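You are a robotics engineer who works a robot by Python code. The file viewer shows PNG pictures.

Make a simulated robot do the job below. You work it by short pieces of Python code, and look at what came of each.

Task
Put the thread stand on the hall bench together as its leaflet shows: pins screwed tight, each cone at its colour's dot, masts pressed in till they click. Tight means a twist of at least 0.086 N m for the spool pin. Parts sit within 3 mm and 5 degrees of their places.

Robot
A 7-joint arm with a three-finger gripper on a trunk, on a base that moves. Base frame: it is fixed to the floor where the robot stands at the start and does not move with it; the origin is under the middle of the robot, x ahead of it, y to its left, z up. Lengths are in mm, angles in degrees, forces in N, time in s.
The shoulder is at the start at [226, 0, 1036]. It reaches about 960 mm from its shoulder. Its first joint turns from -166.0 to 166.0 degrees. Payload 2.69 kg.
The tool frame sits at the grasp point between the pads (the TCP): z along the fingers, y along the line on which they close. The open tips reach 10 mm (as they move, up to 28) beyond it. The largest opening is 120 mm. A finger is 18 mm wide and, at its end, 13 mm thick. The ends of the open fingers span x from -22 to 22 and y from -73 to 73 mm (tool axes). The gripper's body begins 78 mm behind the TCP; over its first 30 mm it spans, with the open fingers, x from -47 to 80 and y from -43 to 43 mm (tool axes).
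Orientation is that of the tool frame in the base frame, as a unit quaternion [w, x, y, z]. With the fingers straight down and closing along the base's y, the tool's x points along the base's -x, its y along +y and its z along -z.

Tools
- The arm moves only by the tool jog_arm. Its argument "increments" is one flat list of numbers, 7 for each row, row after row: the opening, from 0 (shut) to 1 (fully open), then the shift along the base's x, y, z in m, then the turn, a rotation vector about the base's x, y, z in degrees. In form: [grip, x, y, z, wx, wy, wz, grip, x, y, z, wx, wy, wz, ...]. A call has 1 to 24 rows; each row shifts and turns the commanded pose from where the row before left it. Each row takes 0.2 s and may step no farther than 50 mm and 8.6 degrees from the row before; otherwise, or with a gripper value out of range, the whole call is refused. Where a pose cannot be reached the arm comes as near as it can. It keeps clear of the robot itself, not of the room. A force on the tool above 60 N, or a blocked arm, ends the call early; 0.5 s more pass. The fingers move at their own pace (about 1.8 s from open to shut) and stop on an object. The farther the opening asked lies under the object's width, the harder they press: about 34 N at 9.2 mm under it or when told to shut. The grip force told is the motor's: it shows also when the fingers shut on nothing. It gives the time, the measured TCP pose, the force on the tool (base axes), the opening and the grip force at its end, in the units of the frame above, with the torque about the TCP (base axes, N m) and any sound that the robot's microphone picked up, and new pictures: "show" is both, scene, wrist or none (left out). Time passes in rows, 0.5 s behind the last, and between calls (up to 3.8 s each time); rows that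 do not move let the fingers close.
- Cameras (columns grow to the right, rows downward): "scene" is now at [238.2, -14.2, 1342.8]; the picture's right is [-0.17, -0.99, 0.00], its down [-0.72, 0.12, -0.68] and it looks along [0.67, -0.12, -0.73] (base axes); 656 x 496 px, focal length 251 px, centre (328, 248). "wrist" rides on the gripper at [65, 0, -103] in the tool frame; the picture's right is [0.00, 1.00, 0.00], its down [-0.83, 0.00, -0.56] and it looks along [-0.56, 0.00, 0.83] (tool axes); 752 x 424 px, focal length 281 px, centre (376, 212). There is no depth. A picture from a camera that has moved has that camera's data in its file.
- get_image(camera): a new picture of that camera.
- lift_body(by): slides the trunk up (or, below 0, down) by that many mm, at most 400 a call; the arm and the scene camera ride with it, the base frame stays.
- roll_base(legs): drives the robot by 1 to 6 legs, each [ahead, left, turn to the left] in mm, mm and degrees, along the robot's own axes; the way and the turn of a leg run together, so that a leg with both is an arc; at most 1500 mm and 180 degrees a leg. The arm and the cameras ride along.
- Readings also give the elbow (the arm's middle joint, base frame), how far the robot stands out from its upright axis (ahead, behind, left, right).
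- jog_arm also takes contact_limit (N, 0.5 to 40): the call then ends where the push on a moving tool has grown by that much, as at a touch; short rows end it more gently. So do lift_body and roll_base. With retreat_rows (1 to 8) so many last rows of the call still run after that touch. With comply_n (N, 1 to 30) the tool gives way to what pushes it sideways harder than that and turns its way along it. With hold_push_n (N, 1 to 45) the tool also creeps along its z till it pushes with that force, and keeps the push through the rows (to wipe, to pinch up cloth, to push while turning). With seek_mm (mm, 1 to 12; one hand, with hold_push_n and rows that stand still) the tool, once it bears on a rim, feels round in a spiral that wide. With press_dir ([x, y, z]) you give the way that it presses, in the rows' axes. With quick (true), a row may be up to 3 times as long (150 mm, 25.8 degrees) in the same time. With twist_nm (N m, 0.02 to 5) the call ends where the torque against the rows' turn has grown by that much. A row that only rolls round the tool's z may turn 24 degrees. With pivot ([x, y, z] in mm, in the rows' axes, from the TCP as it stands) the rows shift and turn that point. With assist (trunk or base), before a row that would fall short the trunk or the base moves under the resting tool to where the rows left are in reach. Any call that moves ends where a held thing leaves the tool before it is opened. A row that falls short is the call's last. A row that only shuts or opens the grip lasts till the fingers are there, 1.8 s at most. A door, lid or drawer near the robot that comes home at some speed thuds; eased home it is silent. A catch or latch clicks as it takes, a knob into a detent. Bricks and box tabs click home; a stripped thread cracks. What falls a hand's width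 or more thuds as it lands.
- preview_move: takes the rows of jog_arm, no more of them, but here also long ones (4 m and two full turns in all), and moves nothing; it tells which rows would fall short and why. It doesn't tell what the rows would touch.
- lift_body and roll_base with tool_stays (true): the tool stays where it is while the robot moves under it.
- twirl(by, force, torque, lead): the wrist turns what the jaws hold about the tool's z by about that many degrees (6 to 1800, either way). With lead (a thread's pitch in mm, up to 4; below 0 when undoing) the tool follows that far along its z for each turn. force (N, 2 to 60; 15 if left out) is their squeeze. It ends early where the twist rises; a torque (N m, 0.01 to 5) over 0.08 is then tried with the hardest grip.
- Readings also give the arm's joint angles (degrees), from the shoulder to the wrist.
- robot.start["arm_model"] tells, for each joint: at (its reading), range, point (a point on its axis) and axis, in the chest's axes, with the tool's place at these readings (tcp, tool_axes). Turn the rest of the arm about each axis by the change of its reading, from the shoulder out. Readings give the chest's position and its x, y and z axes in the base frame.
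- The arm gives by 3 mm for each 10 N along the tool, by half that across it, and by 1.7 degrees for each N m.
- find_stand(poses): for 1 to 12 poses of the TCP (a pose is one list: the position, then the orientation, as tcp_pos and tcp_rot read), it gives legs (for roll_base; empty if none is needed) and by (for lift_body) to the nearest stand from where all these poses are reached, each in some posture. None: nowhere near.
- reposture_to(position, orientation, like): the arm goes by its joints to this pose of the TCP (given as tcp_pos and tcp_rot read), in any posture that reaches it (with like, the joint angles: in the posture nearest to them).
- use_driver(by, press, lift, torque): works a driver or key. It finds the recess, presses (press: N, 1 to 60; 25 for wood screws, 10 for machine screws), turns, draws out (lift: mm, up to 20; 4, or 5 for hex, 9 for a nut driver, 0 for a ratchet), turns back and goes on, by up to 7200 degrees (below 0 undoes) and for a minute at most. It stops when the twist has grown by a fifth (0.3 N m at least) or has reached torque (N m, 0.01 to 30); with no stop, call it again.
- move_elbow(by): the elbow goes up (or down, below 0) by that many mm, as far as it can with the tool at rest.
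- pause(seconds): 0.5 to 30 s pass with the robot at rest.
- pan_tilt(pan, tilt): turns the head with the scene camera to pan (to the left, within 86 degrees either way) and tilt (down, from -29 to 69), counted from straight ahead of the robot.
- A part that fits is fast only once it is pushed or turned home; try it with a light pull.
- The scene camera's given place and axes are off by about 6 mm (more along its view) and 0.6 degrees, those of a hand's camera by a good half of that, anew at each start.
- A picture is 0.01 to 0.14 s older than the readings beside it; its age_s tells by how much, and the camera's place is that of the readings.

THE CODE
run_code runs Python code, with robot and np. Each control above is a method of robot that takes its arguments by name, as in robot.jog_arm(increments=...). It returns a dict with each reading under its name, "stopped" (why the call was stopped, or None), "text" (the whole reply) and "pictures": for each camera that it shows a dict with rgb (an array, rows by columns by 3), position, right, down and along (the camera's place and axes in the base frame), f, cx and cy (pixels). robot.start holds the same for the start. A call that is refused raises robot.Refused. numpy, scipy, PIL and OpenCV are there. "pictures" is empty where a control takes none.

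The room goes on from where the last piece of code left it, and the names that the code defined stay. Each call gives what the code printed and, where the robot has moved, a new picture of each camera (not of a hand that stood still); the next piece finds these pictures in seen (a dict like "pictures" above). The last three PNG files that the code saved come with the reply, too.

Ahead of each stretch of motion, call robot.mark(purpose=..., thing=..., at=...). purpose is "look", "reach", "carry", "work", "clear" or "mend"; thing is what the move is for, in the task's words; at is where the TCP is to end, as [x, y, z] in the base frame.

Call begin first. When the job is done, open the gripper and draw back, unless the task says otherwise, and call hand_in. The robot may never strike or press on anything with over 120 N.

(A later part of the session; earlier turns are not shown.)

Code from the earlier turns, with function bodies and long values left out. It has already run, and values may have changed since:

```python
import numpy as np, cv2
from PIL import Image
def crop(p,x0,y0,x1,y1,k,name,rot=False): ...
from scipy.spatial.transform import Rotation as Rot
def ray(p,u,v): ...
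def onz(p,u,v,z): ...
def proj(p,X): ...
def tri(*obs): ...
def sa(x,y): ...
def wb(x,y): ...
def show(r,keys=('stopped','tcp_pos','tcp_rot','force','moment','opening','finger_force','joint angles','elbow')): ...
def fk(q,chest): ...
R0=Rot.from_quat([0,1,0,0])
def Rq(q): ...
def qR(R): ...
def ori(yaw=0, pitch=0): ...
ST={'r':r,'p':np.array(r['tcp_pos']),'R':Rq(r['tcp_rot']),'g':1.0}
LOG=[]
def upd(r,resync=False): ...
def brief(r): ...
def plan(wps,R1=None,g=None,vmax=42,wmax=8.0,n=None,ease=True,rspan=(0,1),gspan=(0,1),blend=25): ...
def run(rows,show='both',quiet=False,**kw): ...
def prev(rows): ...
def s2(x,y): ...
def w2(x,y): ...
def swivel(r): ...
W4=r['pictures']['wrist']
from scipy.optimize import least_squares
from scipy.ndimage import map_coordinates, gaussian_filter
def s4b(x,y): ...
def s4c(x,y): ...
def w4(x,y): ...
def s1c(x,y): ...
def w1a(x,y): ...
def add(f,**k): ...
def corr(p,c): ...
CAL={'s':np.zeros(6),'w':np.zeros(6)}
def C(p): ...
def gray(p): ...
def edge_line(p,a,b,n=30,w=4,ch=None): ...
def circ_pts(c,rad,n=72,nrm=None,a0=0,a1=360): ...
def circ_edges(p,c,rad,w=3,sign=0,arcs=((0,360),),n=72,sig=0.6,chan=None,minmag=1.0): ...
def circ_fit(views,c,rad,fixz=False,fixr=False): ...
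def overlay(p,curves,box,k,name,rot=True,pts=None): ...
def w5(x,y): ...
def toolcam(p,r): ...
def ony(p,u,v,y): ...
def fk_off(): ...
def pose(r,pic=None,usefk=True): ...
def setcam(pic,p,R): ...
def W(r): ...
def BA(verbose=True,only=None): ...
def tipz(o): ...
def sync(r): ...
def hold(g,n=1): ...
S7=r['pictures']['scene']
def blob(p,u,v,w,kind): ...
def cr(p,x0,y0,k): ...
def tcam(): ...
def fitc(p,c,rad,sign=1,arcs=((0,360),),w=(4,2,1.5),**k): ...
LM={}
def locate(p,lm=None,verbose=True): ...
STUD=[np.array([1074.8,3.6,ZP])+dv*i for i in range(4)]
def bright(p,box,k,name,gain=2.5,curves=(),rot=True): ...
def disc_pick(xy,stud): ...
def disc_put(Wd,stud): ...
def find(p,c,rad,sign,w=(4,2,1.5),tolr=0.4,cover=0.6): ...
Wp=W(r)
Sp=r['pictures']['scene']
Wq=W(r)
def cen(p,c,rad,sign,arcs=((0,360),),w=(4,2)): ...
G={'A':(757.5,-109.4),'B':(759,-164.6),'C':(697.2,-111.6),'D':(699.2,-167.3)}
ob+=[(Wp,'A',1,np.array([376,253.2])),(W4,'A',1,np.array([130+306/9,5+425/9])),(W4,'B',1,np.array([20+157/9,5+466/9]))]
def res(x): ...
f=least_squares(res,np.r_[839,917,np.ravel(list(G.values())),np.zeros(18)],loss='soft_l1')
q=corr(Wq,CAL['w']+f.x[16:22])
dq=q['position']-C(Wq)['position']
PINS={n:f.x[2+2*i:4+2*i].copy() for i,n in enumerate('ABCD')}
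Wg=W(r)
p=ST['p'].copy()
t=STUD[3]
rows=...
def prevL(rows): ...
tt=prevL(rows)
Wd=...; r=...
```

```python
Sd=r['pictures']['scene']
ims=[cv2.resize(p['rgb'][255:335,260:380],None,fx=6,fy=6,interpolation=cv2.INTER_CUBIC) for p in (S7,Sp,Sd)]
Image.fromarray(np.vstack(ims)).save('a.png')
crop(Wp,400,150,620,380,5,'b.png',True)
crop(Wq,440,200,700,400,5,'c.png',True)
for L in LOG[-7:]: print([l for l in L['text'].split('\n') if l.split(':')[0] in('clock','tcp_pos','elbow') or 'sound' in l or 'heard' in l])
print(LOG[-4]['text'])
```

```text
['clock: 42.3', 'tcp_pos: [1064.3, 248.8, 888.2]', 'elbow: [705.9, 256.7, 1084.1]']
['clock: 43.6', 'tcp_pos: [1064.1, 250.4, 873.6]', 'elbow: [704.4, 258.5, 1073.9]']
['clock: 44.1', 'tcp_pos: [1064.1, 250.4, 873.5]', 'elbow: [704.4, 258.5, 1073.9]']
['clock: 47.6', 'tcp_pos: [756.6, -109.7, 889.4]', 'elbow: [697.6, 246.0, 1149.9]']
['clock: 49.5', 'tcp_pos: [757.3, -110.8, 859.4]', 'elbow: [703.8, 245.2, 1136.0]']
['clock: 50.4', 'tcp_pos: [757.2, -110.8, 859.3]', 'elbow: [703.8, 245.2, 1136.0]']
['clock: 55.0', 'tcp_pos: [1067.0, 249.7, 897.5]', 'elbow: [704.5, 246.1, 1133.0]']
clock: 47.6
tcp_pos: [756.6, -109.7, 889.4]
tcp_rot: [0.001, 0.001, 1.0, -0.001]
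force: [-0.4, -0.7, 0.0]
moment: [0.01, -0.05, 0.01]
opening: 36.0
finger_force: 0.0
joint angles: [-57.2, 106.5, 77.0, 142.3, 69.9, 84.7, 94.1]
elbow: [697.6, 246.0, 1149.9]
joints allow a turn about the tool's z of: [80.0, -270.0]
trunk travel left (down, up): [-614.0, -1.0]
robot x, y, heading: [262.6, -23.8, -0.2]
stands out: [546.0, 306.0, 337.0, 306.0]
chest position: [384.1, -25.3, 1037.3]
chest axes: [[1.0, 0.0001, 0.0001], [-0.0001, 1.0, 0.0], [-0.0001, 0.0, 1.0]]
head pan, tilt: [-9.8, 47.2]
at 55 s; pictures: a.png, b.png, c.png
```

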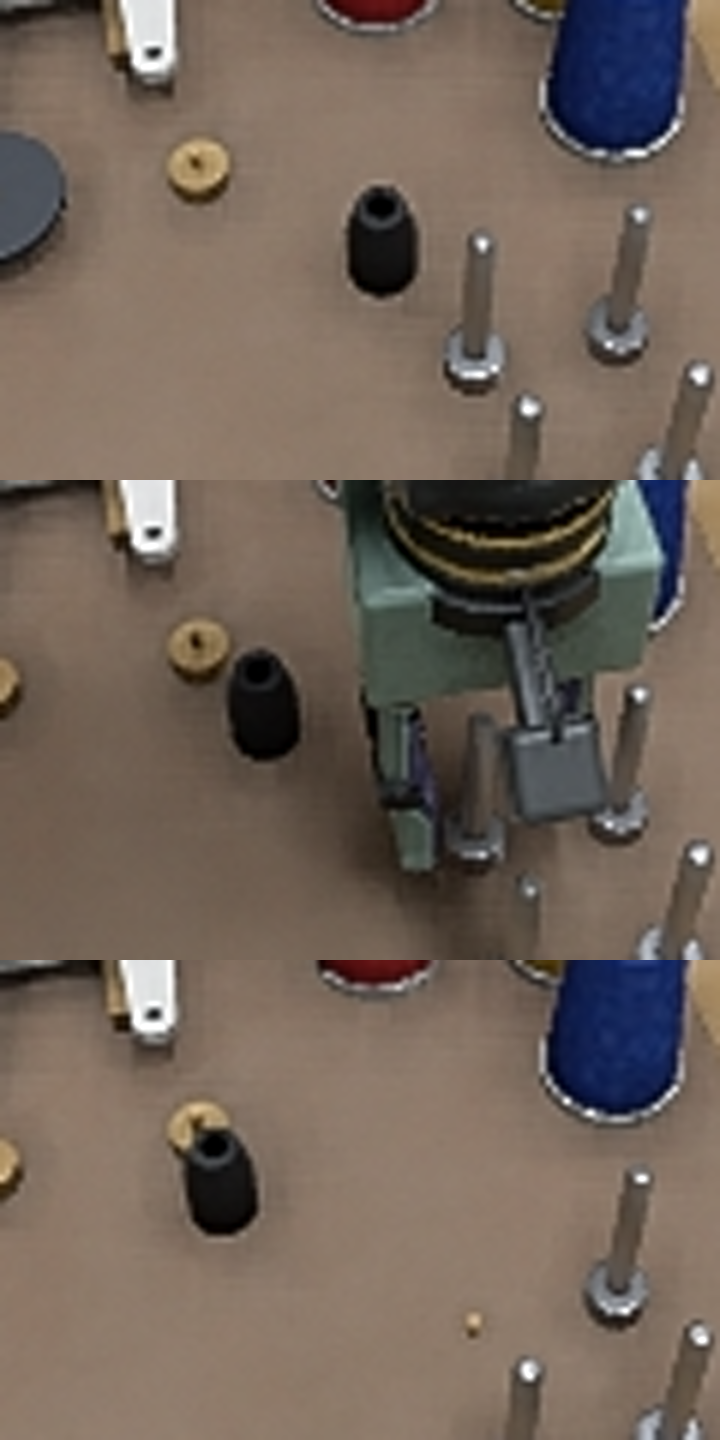

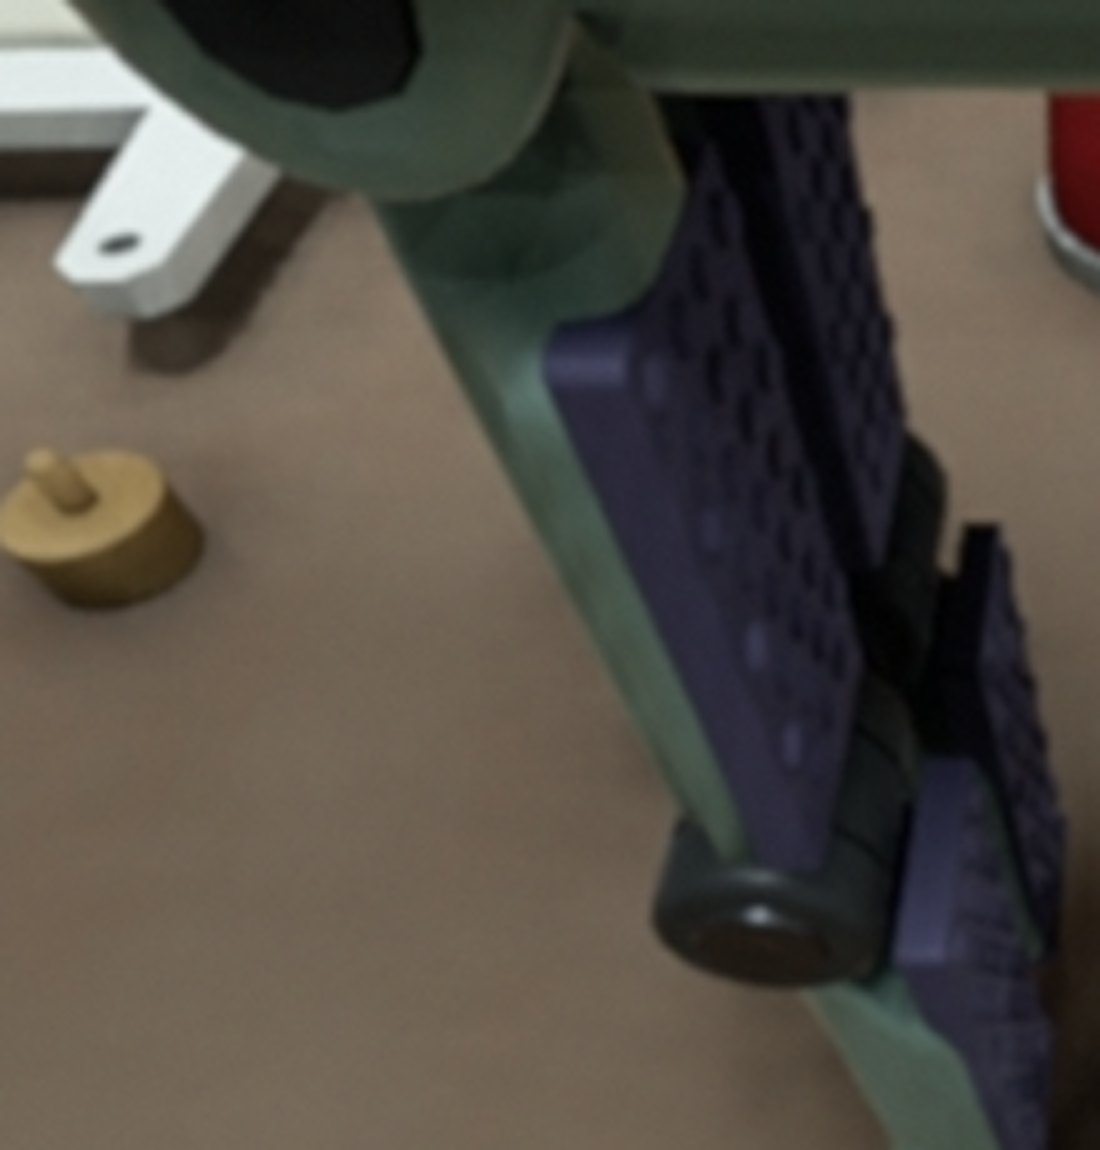

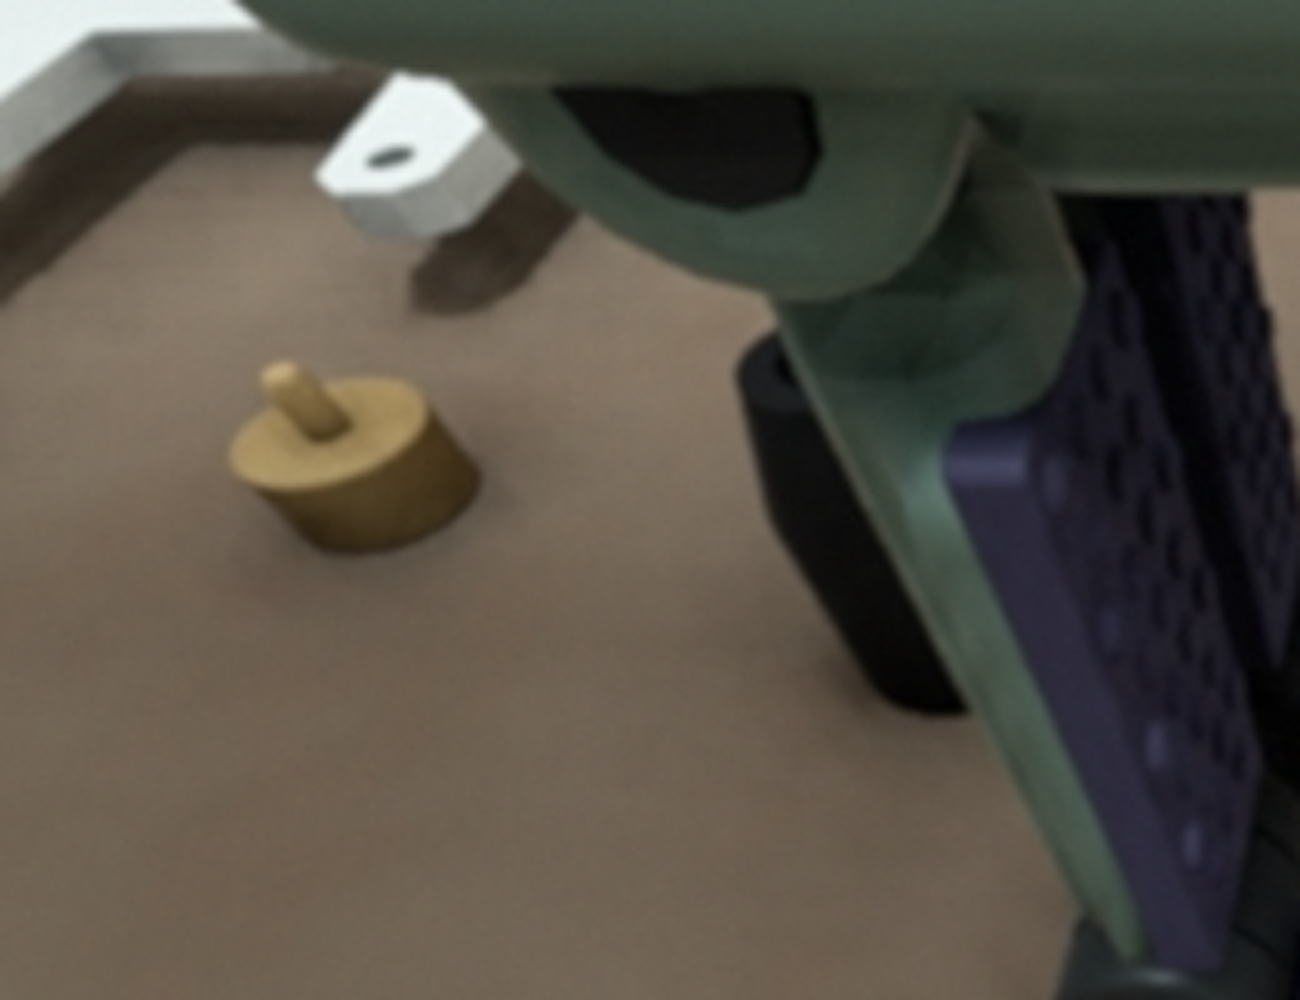

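```python
print('h1 now',onz(C(Sd),260+213/6,255+(1146-960)/6,869.5),'was',onz(C(S7),260+380/6,255+205/6,869.5))
d=np.abs(gaussian_filter(gray(Sd),.8)-gaussian_filter(gray(S7),.8))
Image.fromarray(cv2.resize(np.clip(d[140:360,150:430]*5,0,255).astype(np.uint8),None,fx=4,fy=4)).save('b.png')
def tpic(p):
    q=setcam(dict(p),np.zeros(3),R0);return q
def pin_in_hand(p,zn=-18.1,zt=58.3,name='a.png'):
    q=tpic(p)
    bright(q,(345,150,405,350),6,name,1.5,[circ_pts([0,0,zn],11.3,24),circ_pts([0,0,zn-14.5],11.3,12,None,120,240),circ_pts([0,0,zt],2.8,12),circ_pts([0,0,zt-4],4.5,12)])
    # shaft centre line from its side edges
    g=gaussian_filter(gray(p),0.7);out=[]
    for z in (-5,5,15,25,35,45):
        u=proj(C(q),[[0,-4.5,z],[0,4.5,z],[0,0,z]]);v=u[2,1];e=[]
        for u0 in u[:2,0]:
            ss=u0+np.arange(-3,3,.1);val=map_coordinates(g,[np.full_like(ss,v-.5),ss-.5],order=3);e.append(ss[np.argmax(np.abs(np.gradient(val)))])
        out.append((z,round((np.mean(e)-u[2,0])*9/(u[1,0]-u[0,0]),2),round((e[1]-e[0])*9/(u[1,0]-u[0,0]),2)))
    print(out)
pin_in_hand(Wd);pin_in_hand(Wg,name='c.png')
```

```text
h1 now [826.86 -21.76 869.5 ] was [806.7  -82.58 869.5 ]
[(-5, np.float64(0.38), np.float64(9.5)), (5, np.float64(0.38), np.float64(9.59)), (15, np.float64(-0.33), np.float64(10.69)), (25, np.float64(0.36), np.float64(10.09)), (35, np.float64(0.97), np.float64(9.0)), (45, np.float64(0.4), np.float64(9.73))]
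[(-5, np.float64(0.57), np.float64(10.4)), (5, np.float64(0.63), np.float64(9.76)), (15, np.float64(1.0), np.float64(8.72)), (25, np.float64(0.46), np.float64(10.06)), (35, np.float64(0.44), np.float64(9.8)), (45, np.float64(0.41), np.float64(9.89))]
at 55 s; pictures: b.png, a.png, c.png
```

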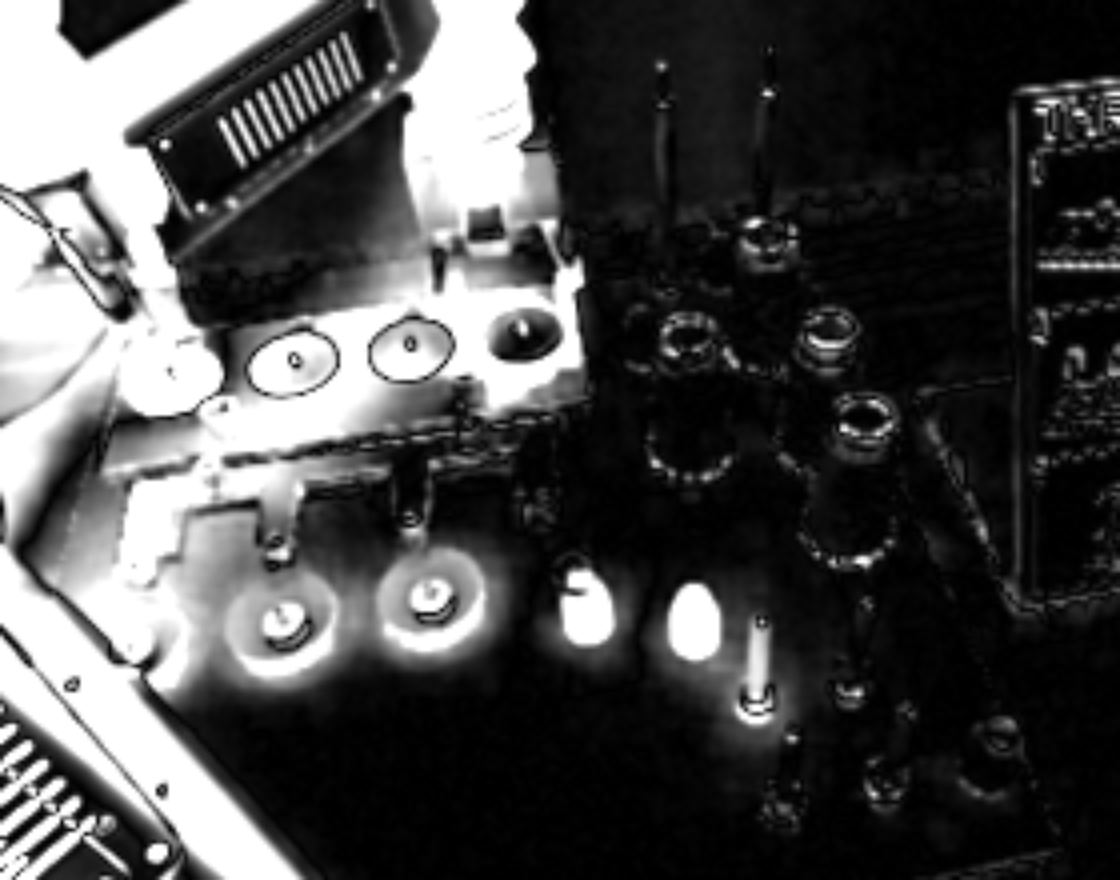

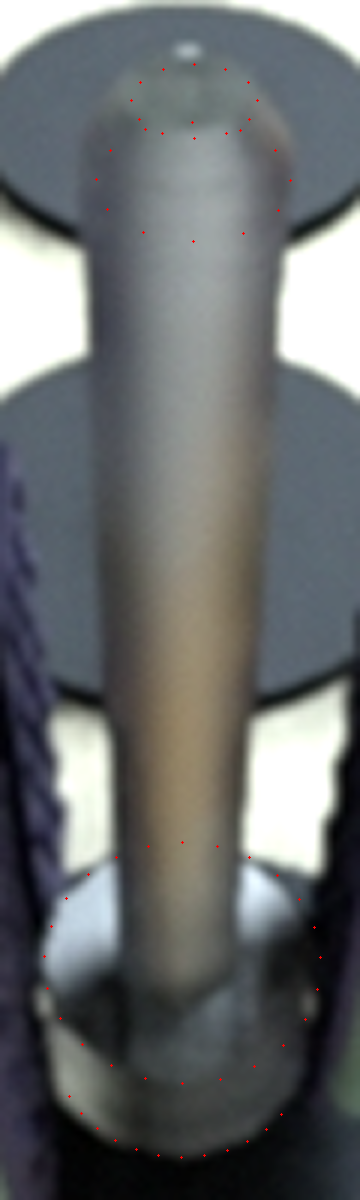

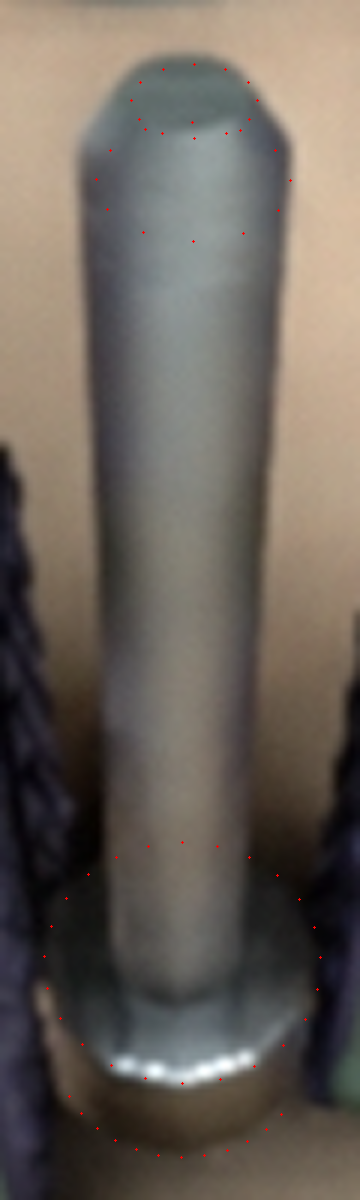

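```python
ST['p']=Wd['tcp'].copy();ST['R']=ori(-88);g=ST['g']
rows=[[g,-0.0016,0.0001,-0.002,0,0,0]]+[[g,0,0,-0.0025,0,0,0]]*6
r=run(rows,contact_limit=3);We=W(r);print(We['tcp']);locate(We);print(We['tcp'])
bright(We,(300,110,470,350),5,'a.png',1.5)
```

```text
t 56.8 stop stopped in row 6: the force on the tool changed by as much as was asked; the commanded pose now lies on the row's line, as far along as the tool got p [1064.0, 251.0, 888.5] cmd [1064.   251.   888.5] yaw -88.1 z [-0.001, -0.001, -1.0] 
  F [0.6, 0.4, -1.2] M [-0.01, 0.01, 0.02] open 22.4 gf 24.8 
  q [-56.9, 106.0, 101.4, 64.2, 70.5, 87.2, -97.1] elb [704.5, 248.7, 1131.2] chest [384.0, -23.7, 1038.5]
  >> joints allow a turn about the tool's z of: [270.0, -80.0]
  >> stopped in row 6: the force on the tool changed by as much as was asked; the commanded pose now lies on the row's line, as far along as the tool got
[1064.36  249.74  888.05]
landmarks [('dotG', [-0.5, 0.8], 8.89), ('dotB', [-0.5, 0.2], 9.05), ('sock1o', [-0.2, 0.8], 12.14)] corr [ 0.38 -0.11  0.47  0.    0.02  0.01] res 0.9
[1064.74  249.63  888.52]
at 57 s; pictures: scene, wrist, a.png
```

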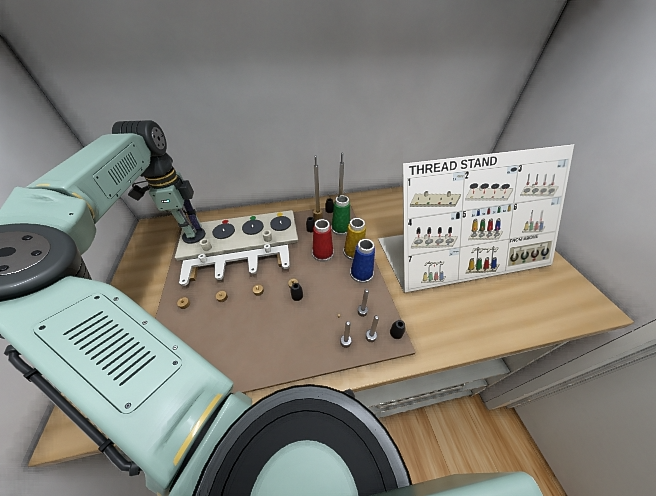

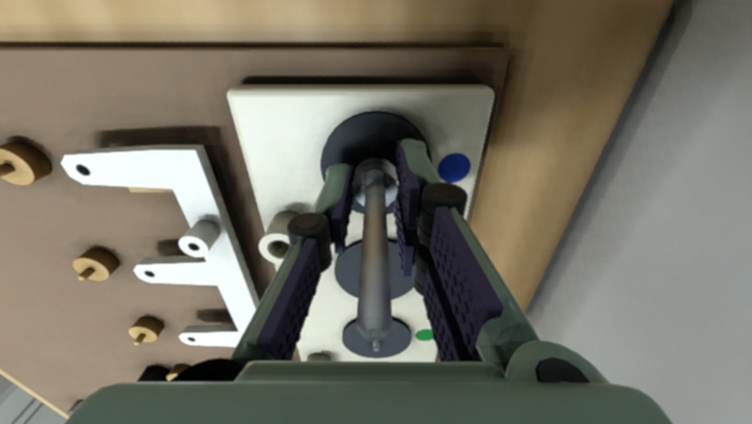

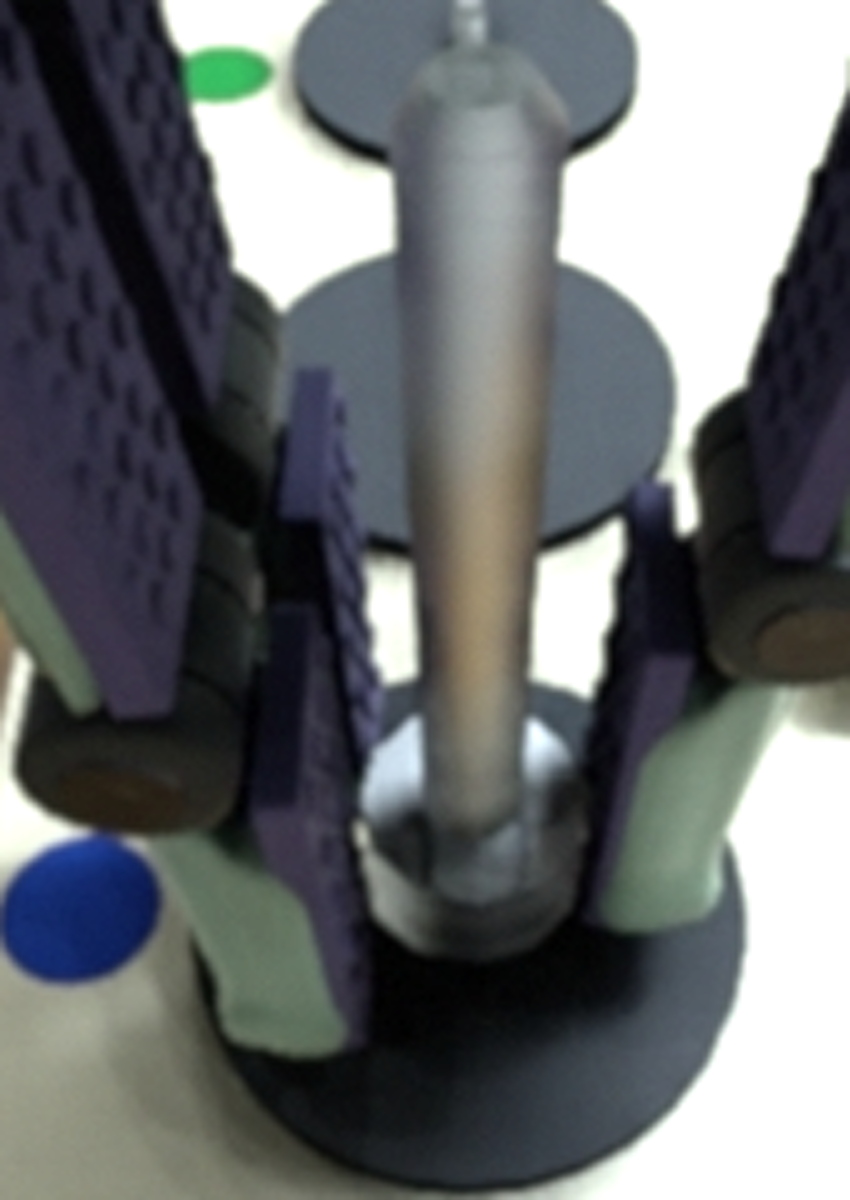

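```python
robot.mark(purpose="work",thing="first spool pin",at=[1065,249.5,880])
g=ST['g']
z0=We['tcp'][2]
r=run([[g,0,0,0,0,0,0]]+[[g,0,0,0,0,0,-23.4]]*11,hold_push_n=4,twist_nm=0.12)
Wf=W(r);print(Wf['tcp']);locate(Wf);print(Wf['tcp'],'sank',z0-Wf['tcp'][2])
bright(Wf,(300,110,470,350),5,'a.png',1.5)
```

```text
t 60.0 stop None p [1066.0, 249.5, 882.4] cmd [1066.   249.5  882.4] yaw 14.1 z [0.006, 0.001, -1.0] 
  F [4.7, -0.6, 4.0] M [-0.04, -0.18, 0.01] open 22.4 gf 24.9 
  q [-57.8, 98.0, 89.4, 64.7, 83.0, 93.7, 158.7] elb [705.4, 258.4, 1088.6] chest [384.0, -23.9, 1038.6]
  >> joints allow a turn about the tool's z of: [10.0, -330.0]
[1065.56  249.14  881.66]
landmarks [('dotG', [-1.2, 0.8], 9.17), ('dotR', [-0.8, 0.4], 8.97)] corr [ 0.43 -0.22  0.44 -0.03 -0.01  0.03] res 0.7
[1066.    248.92  882.1 ] sank 6.426712806582827
at 60 s; pictures: scene, wrist, a.png
```

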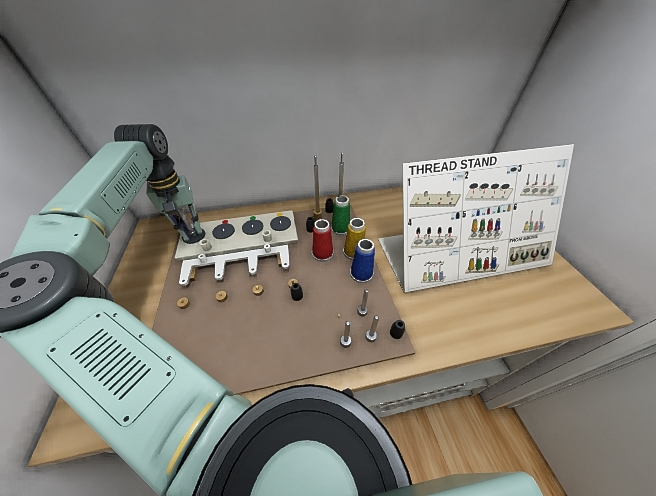

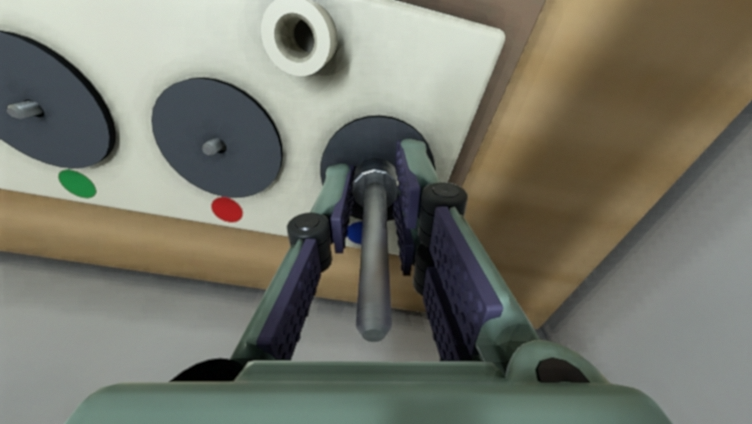

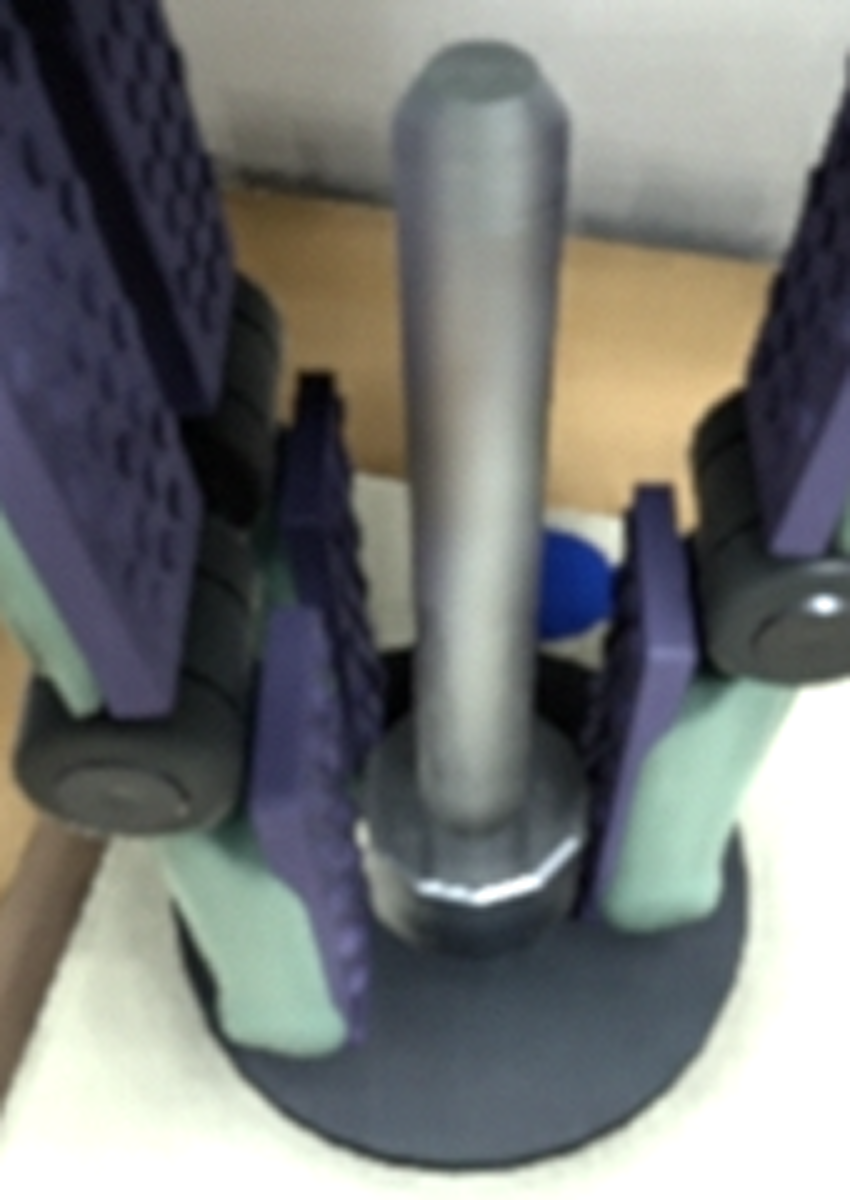

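```python
g=ST['g']
r=run([[g,0.0008,0,0.0006,0,0,0],[g,0,0,0,0,0,0],[g,0,0,0,0,0,0]],show=None)
r=robot.twirl(by=1080,force=20,torque=0.125,lead=1.0);upd(r,True);brief(r)
im=robot.get_image(camera='wrist');print(im.keys())
```

```text
t 60.6 stop None p [1066.0, 249.5, 882.4] cmd [1066.8  249.5  883. ] yaw 14.1 z [0.002, 0.0, -1.0] 
  F [3.3, 0.5, 1.9] M [-0.01, -0.12, -0.03] open 22.1 gf 25.2 
  q [-57.7, 98.0, 89.4, 64.5, 83.0, 93.8, 158.8] elb [706.6, 260.1, 1087.7] chest [383.9, -23.8, 1038.5]
  >> mean force: [3.51, -0.13, 2.09]
  >> joints allow a turn about the tool's z of: [10.0, -330.0]
t 141.7 stop the twist at the wrist rose to the torque asked for p [1064.1, 249.0, 894.1] cmd [1064.1  249.   894.1] yaw -148.3 z [-0.008, -0.002, -1.0] 
  F [-0.8, -0.4, 0.4] M [-0.01, -0.03, 0.0] open 33.5 gf 0.0 
  q [-57.0, 104.1, 97.6, 63.5, 73.9, 90.0, -37.2] elb [706.4, 249.3, 1120.8] chest [383.9, -23.8, 1038.6]
  >> mean force: [0.09, 0.06, -0.12]
  >> fingers rolled: 919.0
  >> strokes: 8
  >> stopped: the twist at the wrist rose to the torque asked for
dict_keys(['stopped', 'text', 'taken', 'pictures'])
at 142 s; pictures: scene, wrist
```

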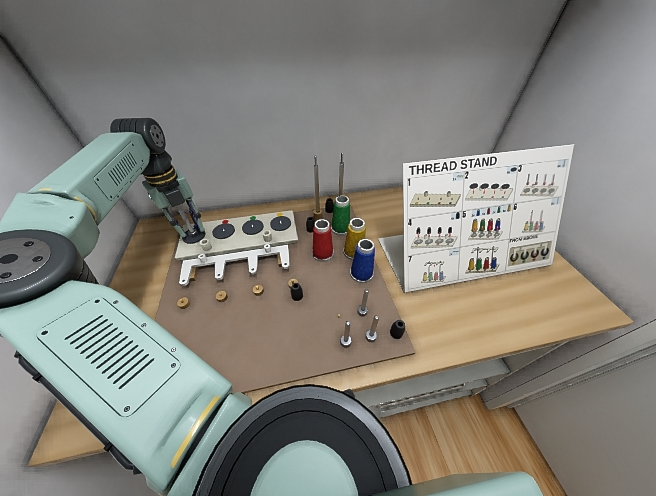

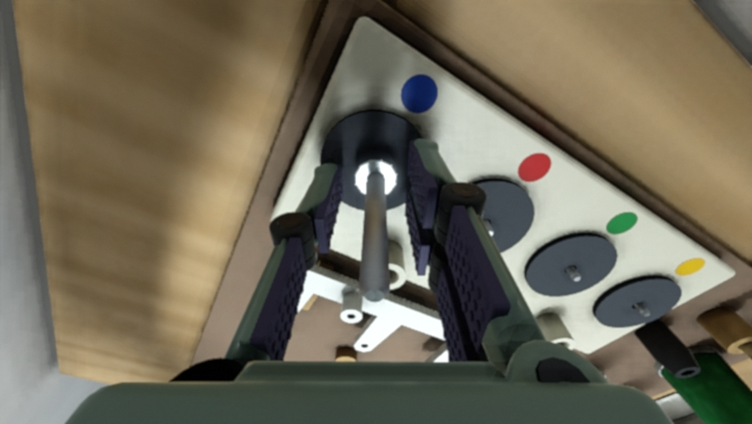

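```python
Wh=setcam(im['pictures']['wrist'],*pose(r,im['pictures']['wrist']));print(Wh['tcp']);locate(Wh);print(Wh['tcp'])
t=STUD[3]
bright(Wh,(300,100,470,320),6,'a.png',1.3,[circ_pts([t[0],t[1],847.6],31.1,48),circ_pts([t[0],t[1],847.6],11.3,24),circ_pts([t[0],t[1],862.1],11.3,24),circ_pts([t[0],t[1],938.5],2.9,12)])
crop(seen['scene'] if False else robot.get_image(camera='scene')['pictures']['scene'],160,185,250,265,12,'b.png')
print(r['text'])
```

```text
[1064.66  249.92  892.94]
landmarks [('dotY', [-1.1, 1.4], 9.25), ('dotG', [-1.1, 0.7], 9.14), ('dotR', [-1.2, 0.4], 9.11), ('dotB', [-1.2, 0.0], 9.14)] corr [ 1.18  0.11  0.47 -0.05 -0.02 -0.  ] res 0.4
[1065.83  250.02  893.42]
clock: 141.7
tcp_pos: [1064.1, 249.0, 894.1]
tcp_rot: [0.0, 0.962, 0.273, -0.004]
force: [-0.8, -0.4, 0.4]
mean force: [0.09, 0.06, -0.12]
moment: [-0.01, -0.03, 0.0]
opening: 33.5
finger_force: 0.0
joint angles: [-57.0, 104.1, 97.6, 63.5, 73.9, 90.0, -37.2]
elbow: [706.4, 249.3, 1120.8]
trunk travel left (down, up): [-615.0, -2.0]
robot x, y, heading: [262.7, -23.8, -0.2]
stands out: [887.0, 306.0, 352.0, 306.0]
chest position: [383.9, -23.8, 1038.6]
chest axes: [[1.0, 0.0001, 0.0001], [-0.0001, 1.0, 0.0001], [-0.0001, -0.0001, 1.0]]
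head pan, tilt: [-9.8, 47.2]
fingers rolled: 919.0
strokes: 8
stopped: the twist at the wrist rose to the torque asked for
at 142 s; pictures: a.png, b.png
```

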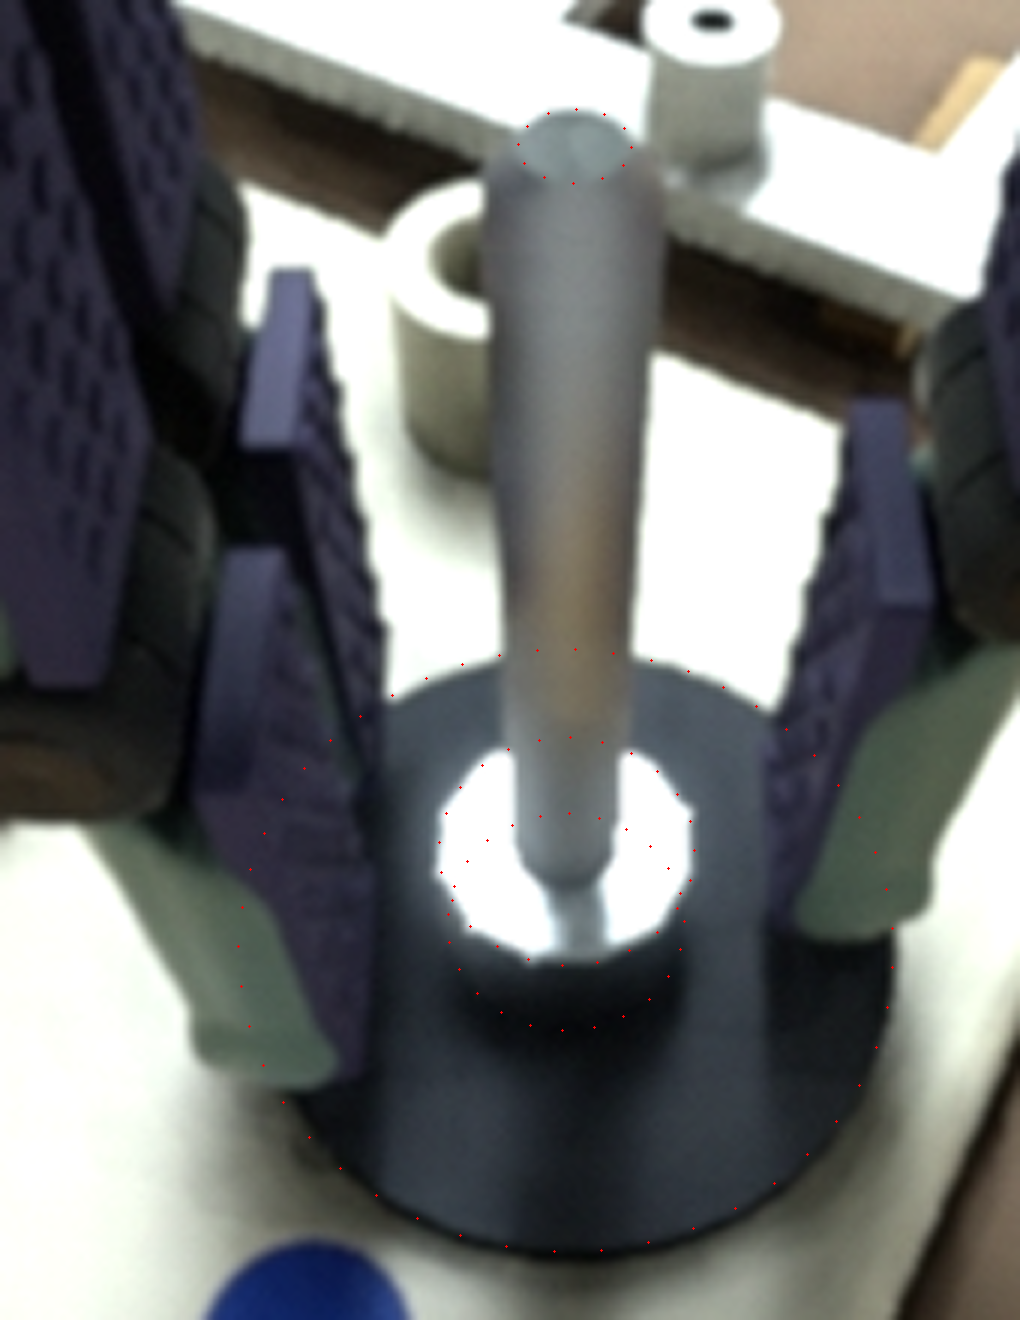

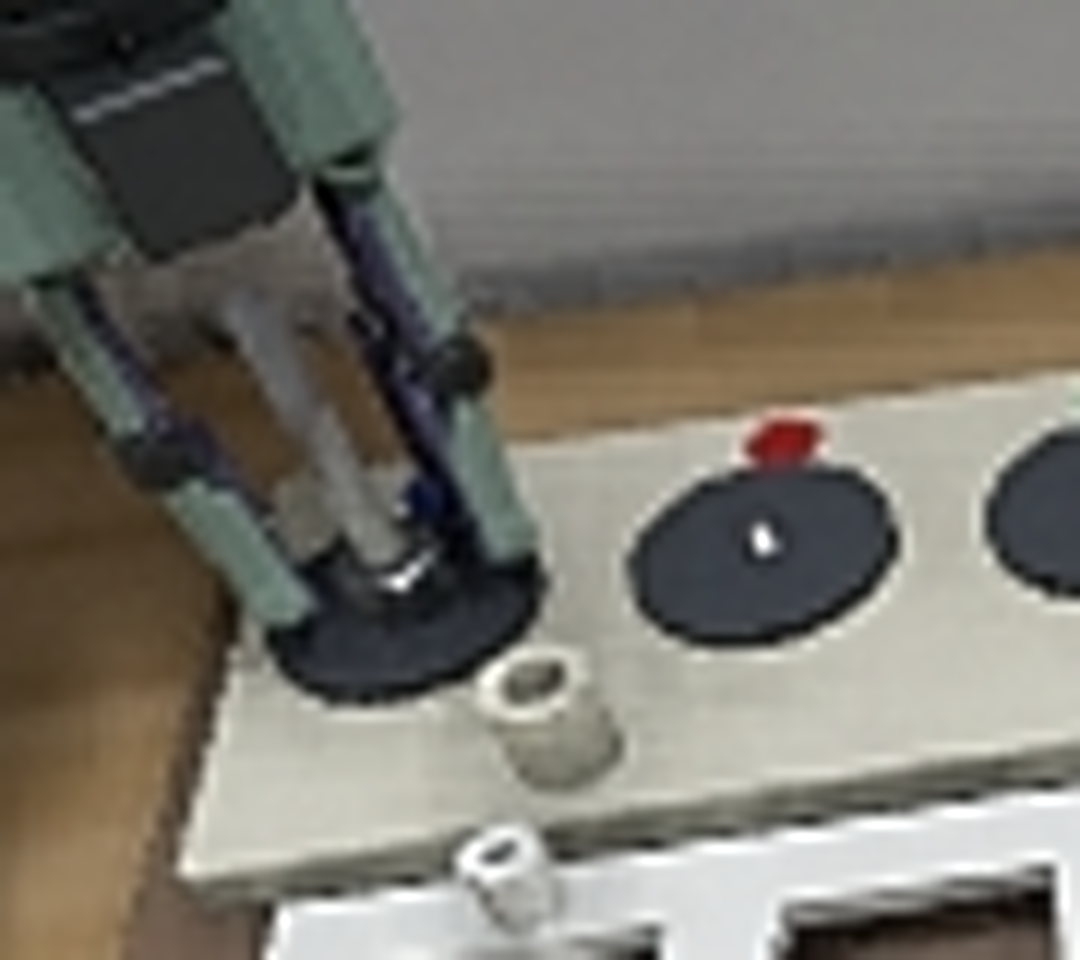

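```python
def locate(p,lm=None,verbose=True):
    lm=LM if lm is None else lm;ob=[]
    for n,(c,rad,sg) in lm.items():
        f=find(p,c,rad,sg)
        if f is not None: ob.append((n,c,proj(C(p),f[0]),f[0]-c,f[1]))
    t0,Rp=p['tcp'].copy(),p['R']
    def res(x):
        q=C(setcam(dict(p),t0+x[:3],Rot.from_rotvec(x[3:],degrees=True)*Rp))
        return np.r_[np.concatenate([(proj(q,c)-u)/0.35 for n,c,u,_,_ in ob]),x[:3]/[1.2,1.2,.6],x[3:]/[0.08,.08,.2]]
    if not ob: 
        print('no landmarks');return p
    f=least_squares(res,np.zeros(6),loss='soft_l1',f_scale=1.5)
    if verbose: print('landmarks',[(n,np.round(d[:2],1).tolist(),round(float(rr),2)) for n,c,u,d,rr in ob],'corr',f.x,'res',np.abs(f.fun[:-6]).max().round(1))
    return setcam(p,t0+f.x[:3],Rot.from_rotvec(f.x[3:],degrees=True)*Rp)
def yaw_of(R):
    M=R.as_matrix();return np.degrees(np.arctan2(-M[0,1],M[1,1]))
def turn_to(R1,wind=0):
    """rotation vector from the commanded orientation to R1, plus whole turns about z"""
    rv=(R1*ST['R'].inv()).as_rotvec(degrees=True);return rv
def level_row(g,dz=0.0):
    """one row that takes out the measured lean"""
    R1=ori(yaw_of(ST['R']));rv=(R1*ST['R'].inv()).as_rotvec(degrees=True);return [g,0,0,dz/1000,*rv]
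ST['p'],ST['R']=pose(r,Wh);ST['g']=r['opening']/120
print(yaw_of(ST['R']),ST['R'].as_matrix()[:,2]*1000)
xy=PINS['B'];p=ST['p'].copy()
robot.mark(purpose="reach",thing="second spool pin",at=[xy[0],xy[1],859])
rows=plan([[p[0],p[1],1000],[xy[0],xy[1],990],[xy[0],xy[1],888]],R1=ori(90),g=36/120,vmax=45,wmax=8.3,blend=28,rspan=(0.1,0.85))
t=prev(rows);print(len(rows),t);assert t=='every row is in reach',t
r=run(rows);Wp=W(r);Sp=r['pictures']['scene'];print(Wp['tcp'])
```

```text
-148.2200832224488 [  -7.     -1.5  -999.97]
22 every row is in reach
t 147.1 stop None p [756.0, -165.1, 885.7] cmd [ 758.67 -164.06  888.  ] yaw 90.2 z [-0.0, 0.003, -1.0] 
  F [-0.3, 0.1, 0.3] M [-0.02, 0.02, 0.0] open 36.2 gf 0.0 
  q [-44.9, 105.1, 79.0, 138.8, 72.0, 85.9, -4.8] elb [752.7, 194.8, 1137.8] chest [384.1, -23.5, 1036.5]
  >> joints allow a turn about the tool's z of: [180.0, -170.0]
[ 757.7  -164.48  885.98]
at 147 s; pictures: scene, wrist
```

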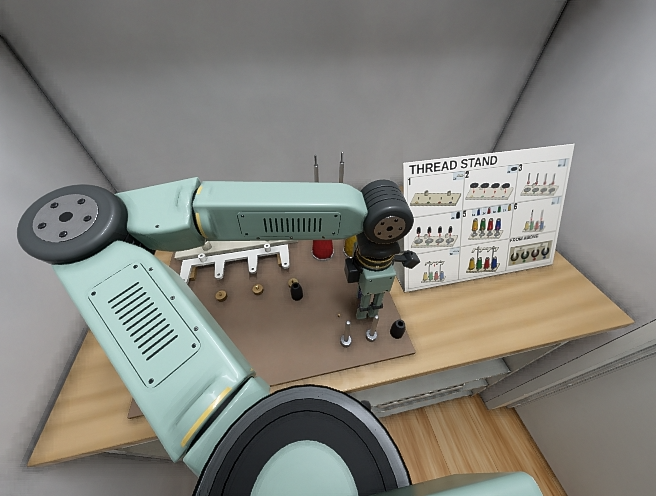

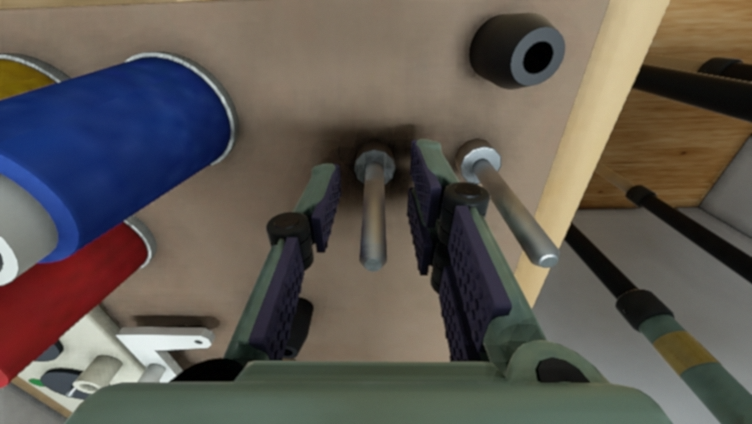

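```python
def pin_meas(p,xy,zn=840.8,show=True):
    yw=yaw_of(p['R'])
    a=fitc(p,np.r_[xy,zn],11.3,sign=-1,fixz=True,w=(4,2),arcs=((yw+70,yw+290),))
    # the tip: its far edge against the background
    b=fitc(p,np.r_[a[0][:2],zn+76.4],2.9,sign=0,fixz=True,fixr=True,w=(4,2),arcs=((yw-60,yw+60),))
    un,ut=proj(C(p),a[0]),proj(C(p),b[0])
    f=least_squares(lambda x:np.r_[(proj(C(p),x)-un)/0.6,(proj(C(p),x+[0,0,76.4])-ut)/[1,0.6],(x[2]-zn)/1.0],a[0])
    print('nut',a[:3],'tip',b[:3],'joint',f.x,'rel',f.x-p['tcp'])
    if show: bright(p,(335,130,415,350),5,'a.png',1.5,[circ_pts(f.x,11.3,24),circ_pts(f.x+[0,0,76.4],2.9,12),circ_pts(f.x-[0,0,14.5],11.3,12,None,yw+120,yw+240)])
    return f.x
X=pin_meas(Wp,PINS['B'])
```

```text
nut (array([ 757.87, -162.84,  840.8 ]), np.float64(11.60017577368227), np.float64(0.2313899160712423)) tip (array([ 757.99, -162.49,  917.2 ]), 2.9, np.float64(0.2761080122888922)) joint [ 757.92 -162.92  841.17] rel [  0.22   1.56 -44.81]
at 147 s; pictures: a.png
```

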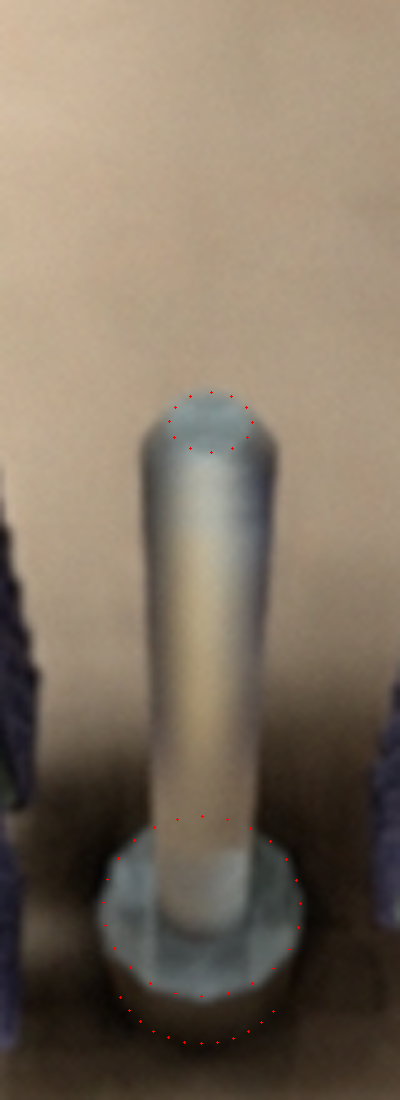

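```python
def pin_grip(Wp,X,yaw):
    ST['p']=Wp['tcp'].copy();ST['R']=ori(yaw);ty=ori(yaw).as_matrix()[:,1]
    tgt=X-0.4*ty+[0,0,18.2]
    r=run(plan([tgt],n=3),show='wrist',quiet=True);Wq=W(r)
    X2=pin_meas(Wq,X[:2],zn=Wq['tcp'][2]-18.2,show=False)
    d=X2-0.4*ty+[0,0,18.2]-Wq['tcp'];print('rest',d,r['force'])
    assert np.abs(d).max()<2.2 and not r['stopped']
    ST['p']=Wq['tcp'].copy()
    rows=[[14/120,0,0,0,0,0,0]]
    if np.linalg.norm(d[:2])>0.35: rows=[[ST['g'],d[0]/1000,d[1]/1000,0,0,0,0]]+rows
    r=run(rows,show='wrist');assert 17<r['opening']<25
    return W(r)
def pin_carry(stud,turn,name,z=932):
    p=ST['p'].copy()
    robot.mark(purpose="carry",thing=name,at=[stud[0],stud[1],885])
    rows=plan([[p[0],p[1],z],[stud[0],stud[1],z],[stud[0],stud[1],897]],R1=np.array([0,0,float(turn)]),vmax=36,wmax=8.4 if abs(turn)<120 else 14,blend=28,rspan=(0.14,0.92))
    tt=prevL(rows);print(len(rows),tt);assert tt=='every row is in reach'
    r=run(rows,**({'quick':True} if abs(turn)>=120 else {}));Wd=W(r);locate(Wd);print(Wd['tcp']);return Wd
Wg=pin_grip(Wp,X,90)
Wd=pin_carry(STUD[2],182,"second spool pin")
pin_in_hand(Wd)
```

```text
nut (array([ 757.85, -162.81,  840.73]), np.float64(11.595558447050923), np.float64(0.20109145503711698)) tip (array([ 757.92, -162.81,  917.13]), 2.9, np.float64(0.16045857547487508)) joint [ 757.89 -162.8   840.73] rel [ -0.79   0.37 -18.2 ]
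rest [-0.39  0.37 -0.  ] [0.1, -0.2, 0.1]
t 149.0 stop None p [758.8, -161.8, 860.0] cmd [ 758.29 -162.8   858.93] yaw 90.2 z [-0.0, 0.003, -1.0] 
  F [0.5, -0.5, 0.1] M [0.0, 0.01, -0.02] open 22.4 gf 25.8 
  q [-44.8, 103.7, 83.5, 139.9, 76.3, 83.9, -5.3] elb [758.1, 196.2, 1127.4] chest [384.1, -23.4, 1036.5]
  >> joints allow a turn about the tool's z of: [180.0, -170.0]
19 every row is in reach
t 153.4 stop None p [1069.7, 168.1, 897.8] cmd [1068.54  167.4   897.  ] yaw -88.2 z [0.0, 0.0, -1.0] 
  F [-0.4, 0.2, -0.2] M [-0.02, 0.01, 0.03] open 22.4 gf 24.7 
  q [-54.5, 106.0, 97.2, 72.5, 72.7, 88.1, -108.6] elb [712.7, 239.7, 1135.1] chest [383.4, -25.1, 1038.3]
  >> joints allow a turn about the tool's z of: [280.0, -70.0]
landmarks [('dotY', [-0.7, 0.4], 8.97), ('dotR', [-0.7, -0.6], 9.07), ('sock2', [-1.3, 0.5], 7.63)] corr [ 0.67  0.37  0.22 -0.03  0.02  0.14] res 1.9
[1069.95  168.29  896.7 ]
[(-5, np.float64(0.95), np.float64(8.28)), (5, np.float64(0.28), np.float64(9.72)), (15, np.float64(0.14), np.float64(9.83)), (25, np.float64(0.8), np.float64(8.78)), (35, np.float64(0.85), np.float64(8.77)), (45, np.float64(0.17), np.float64(9.89))]
at 153 s; pictures: scene, wrist, a.png
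```

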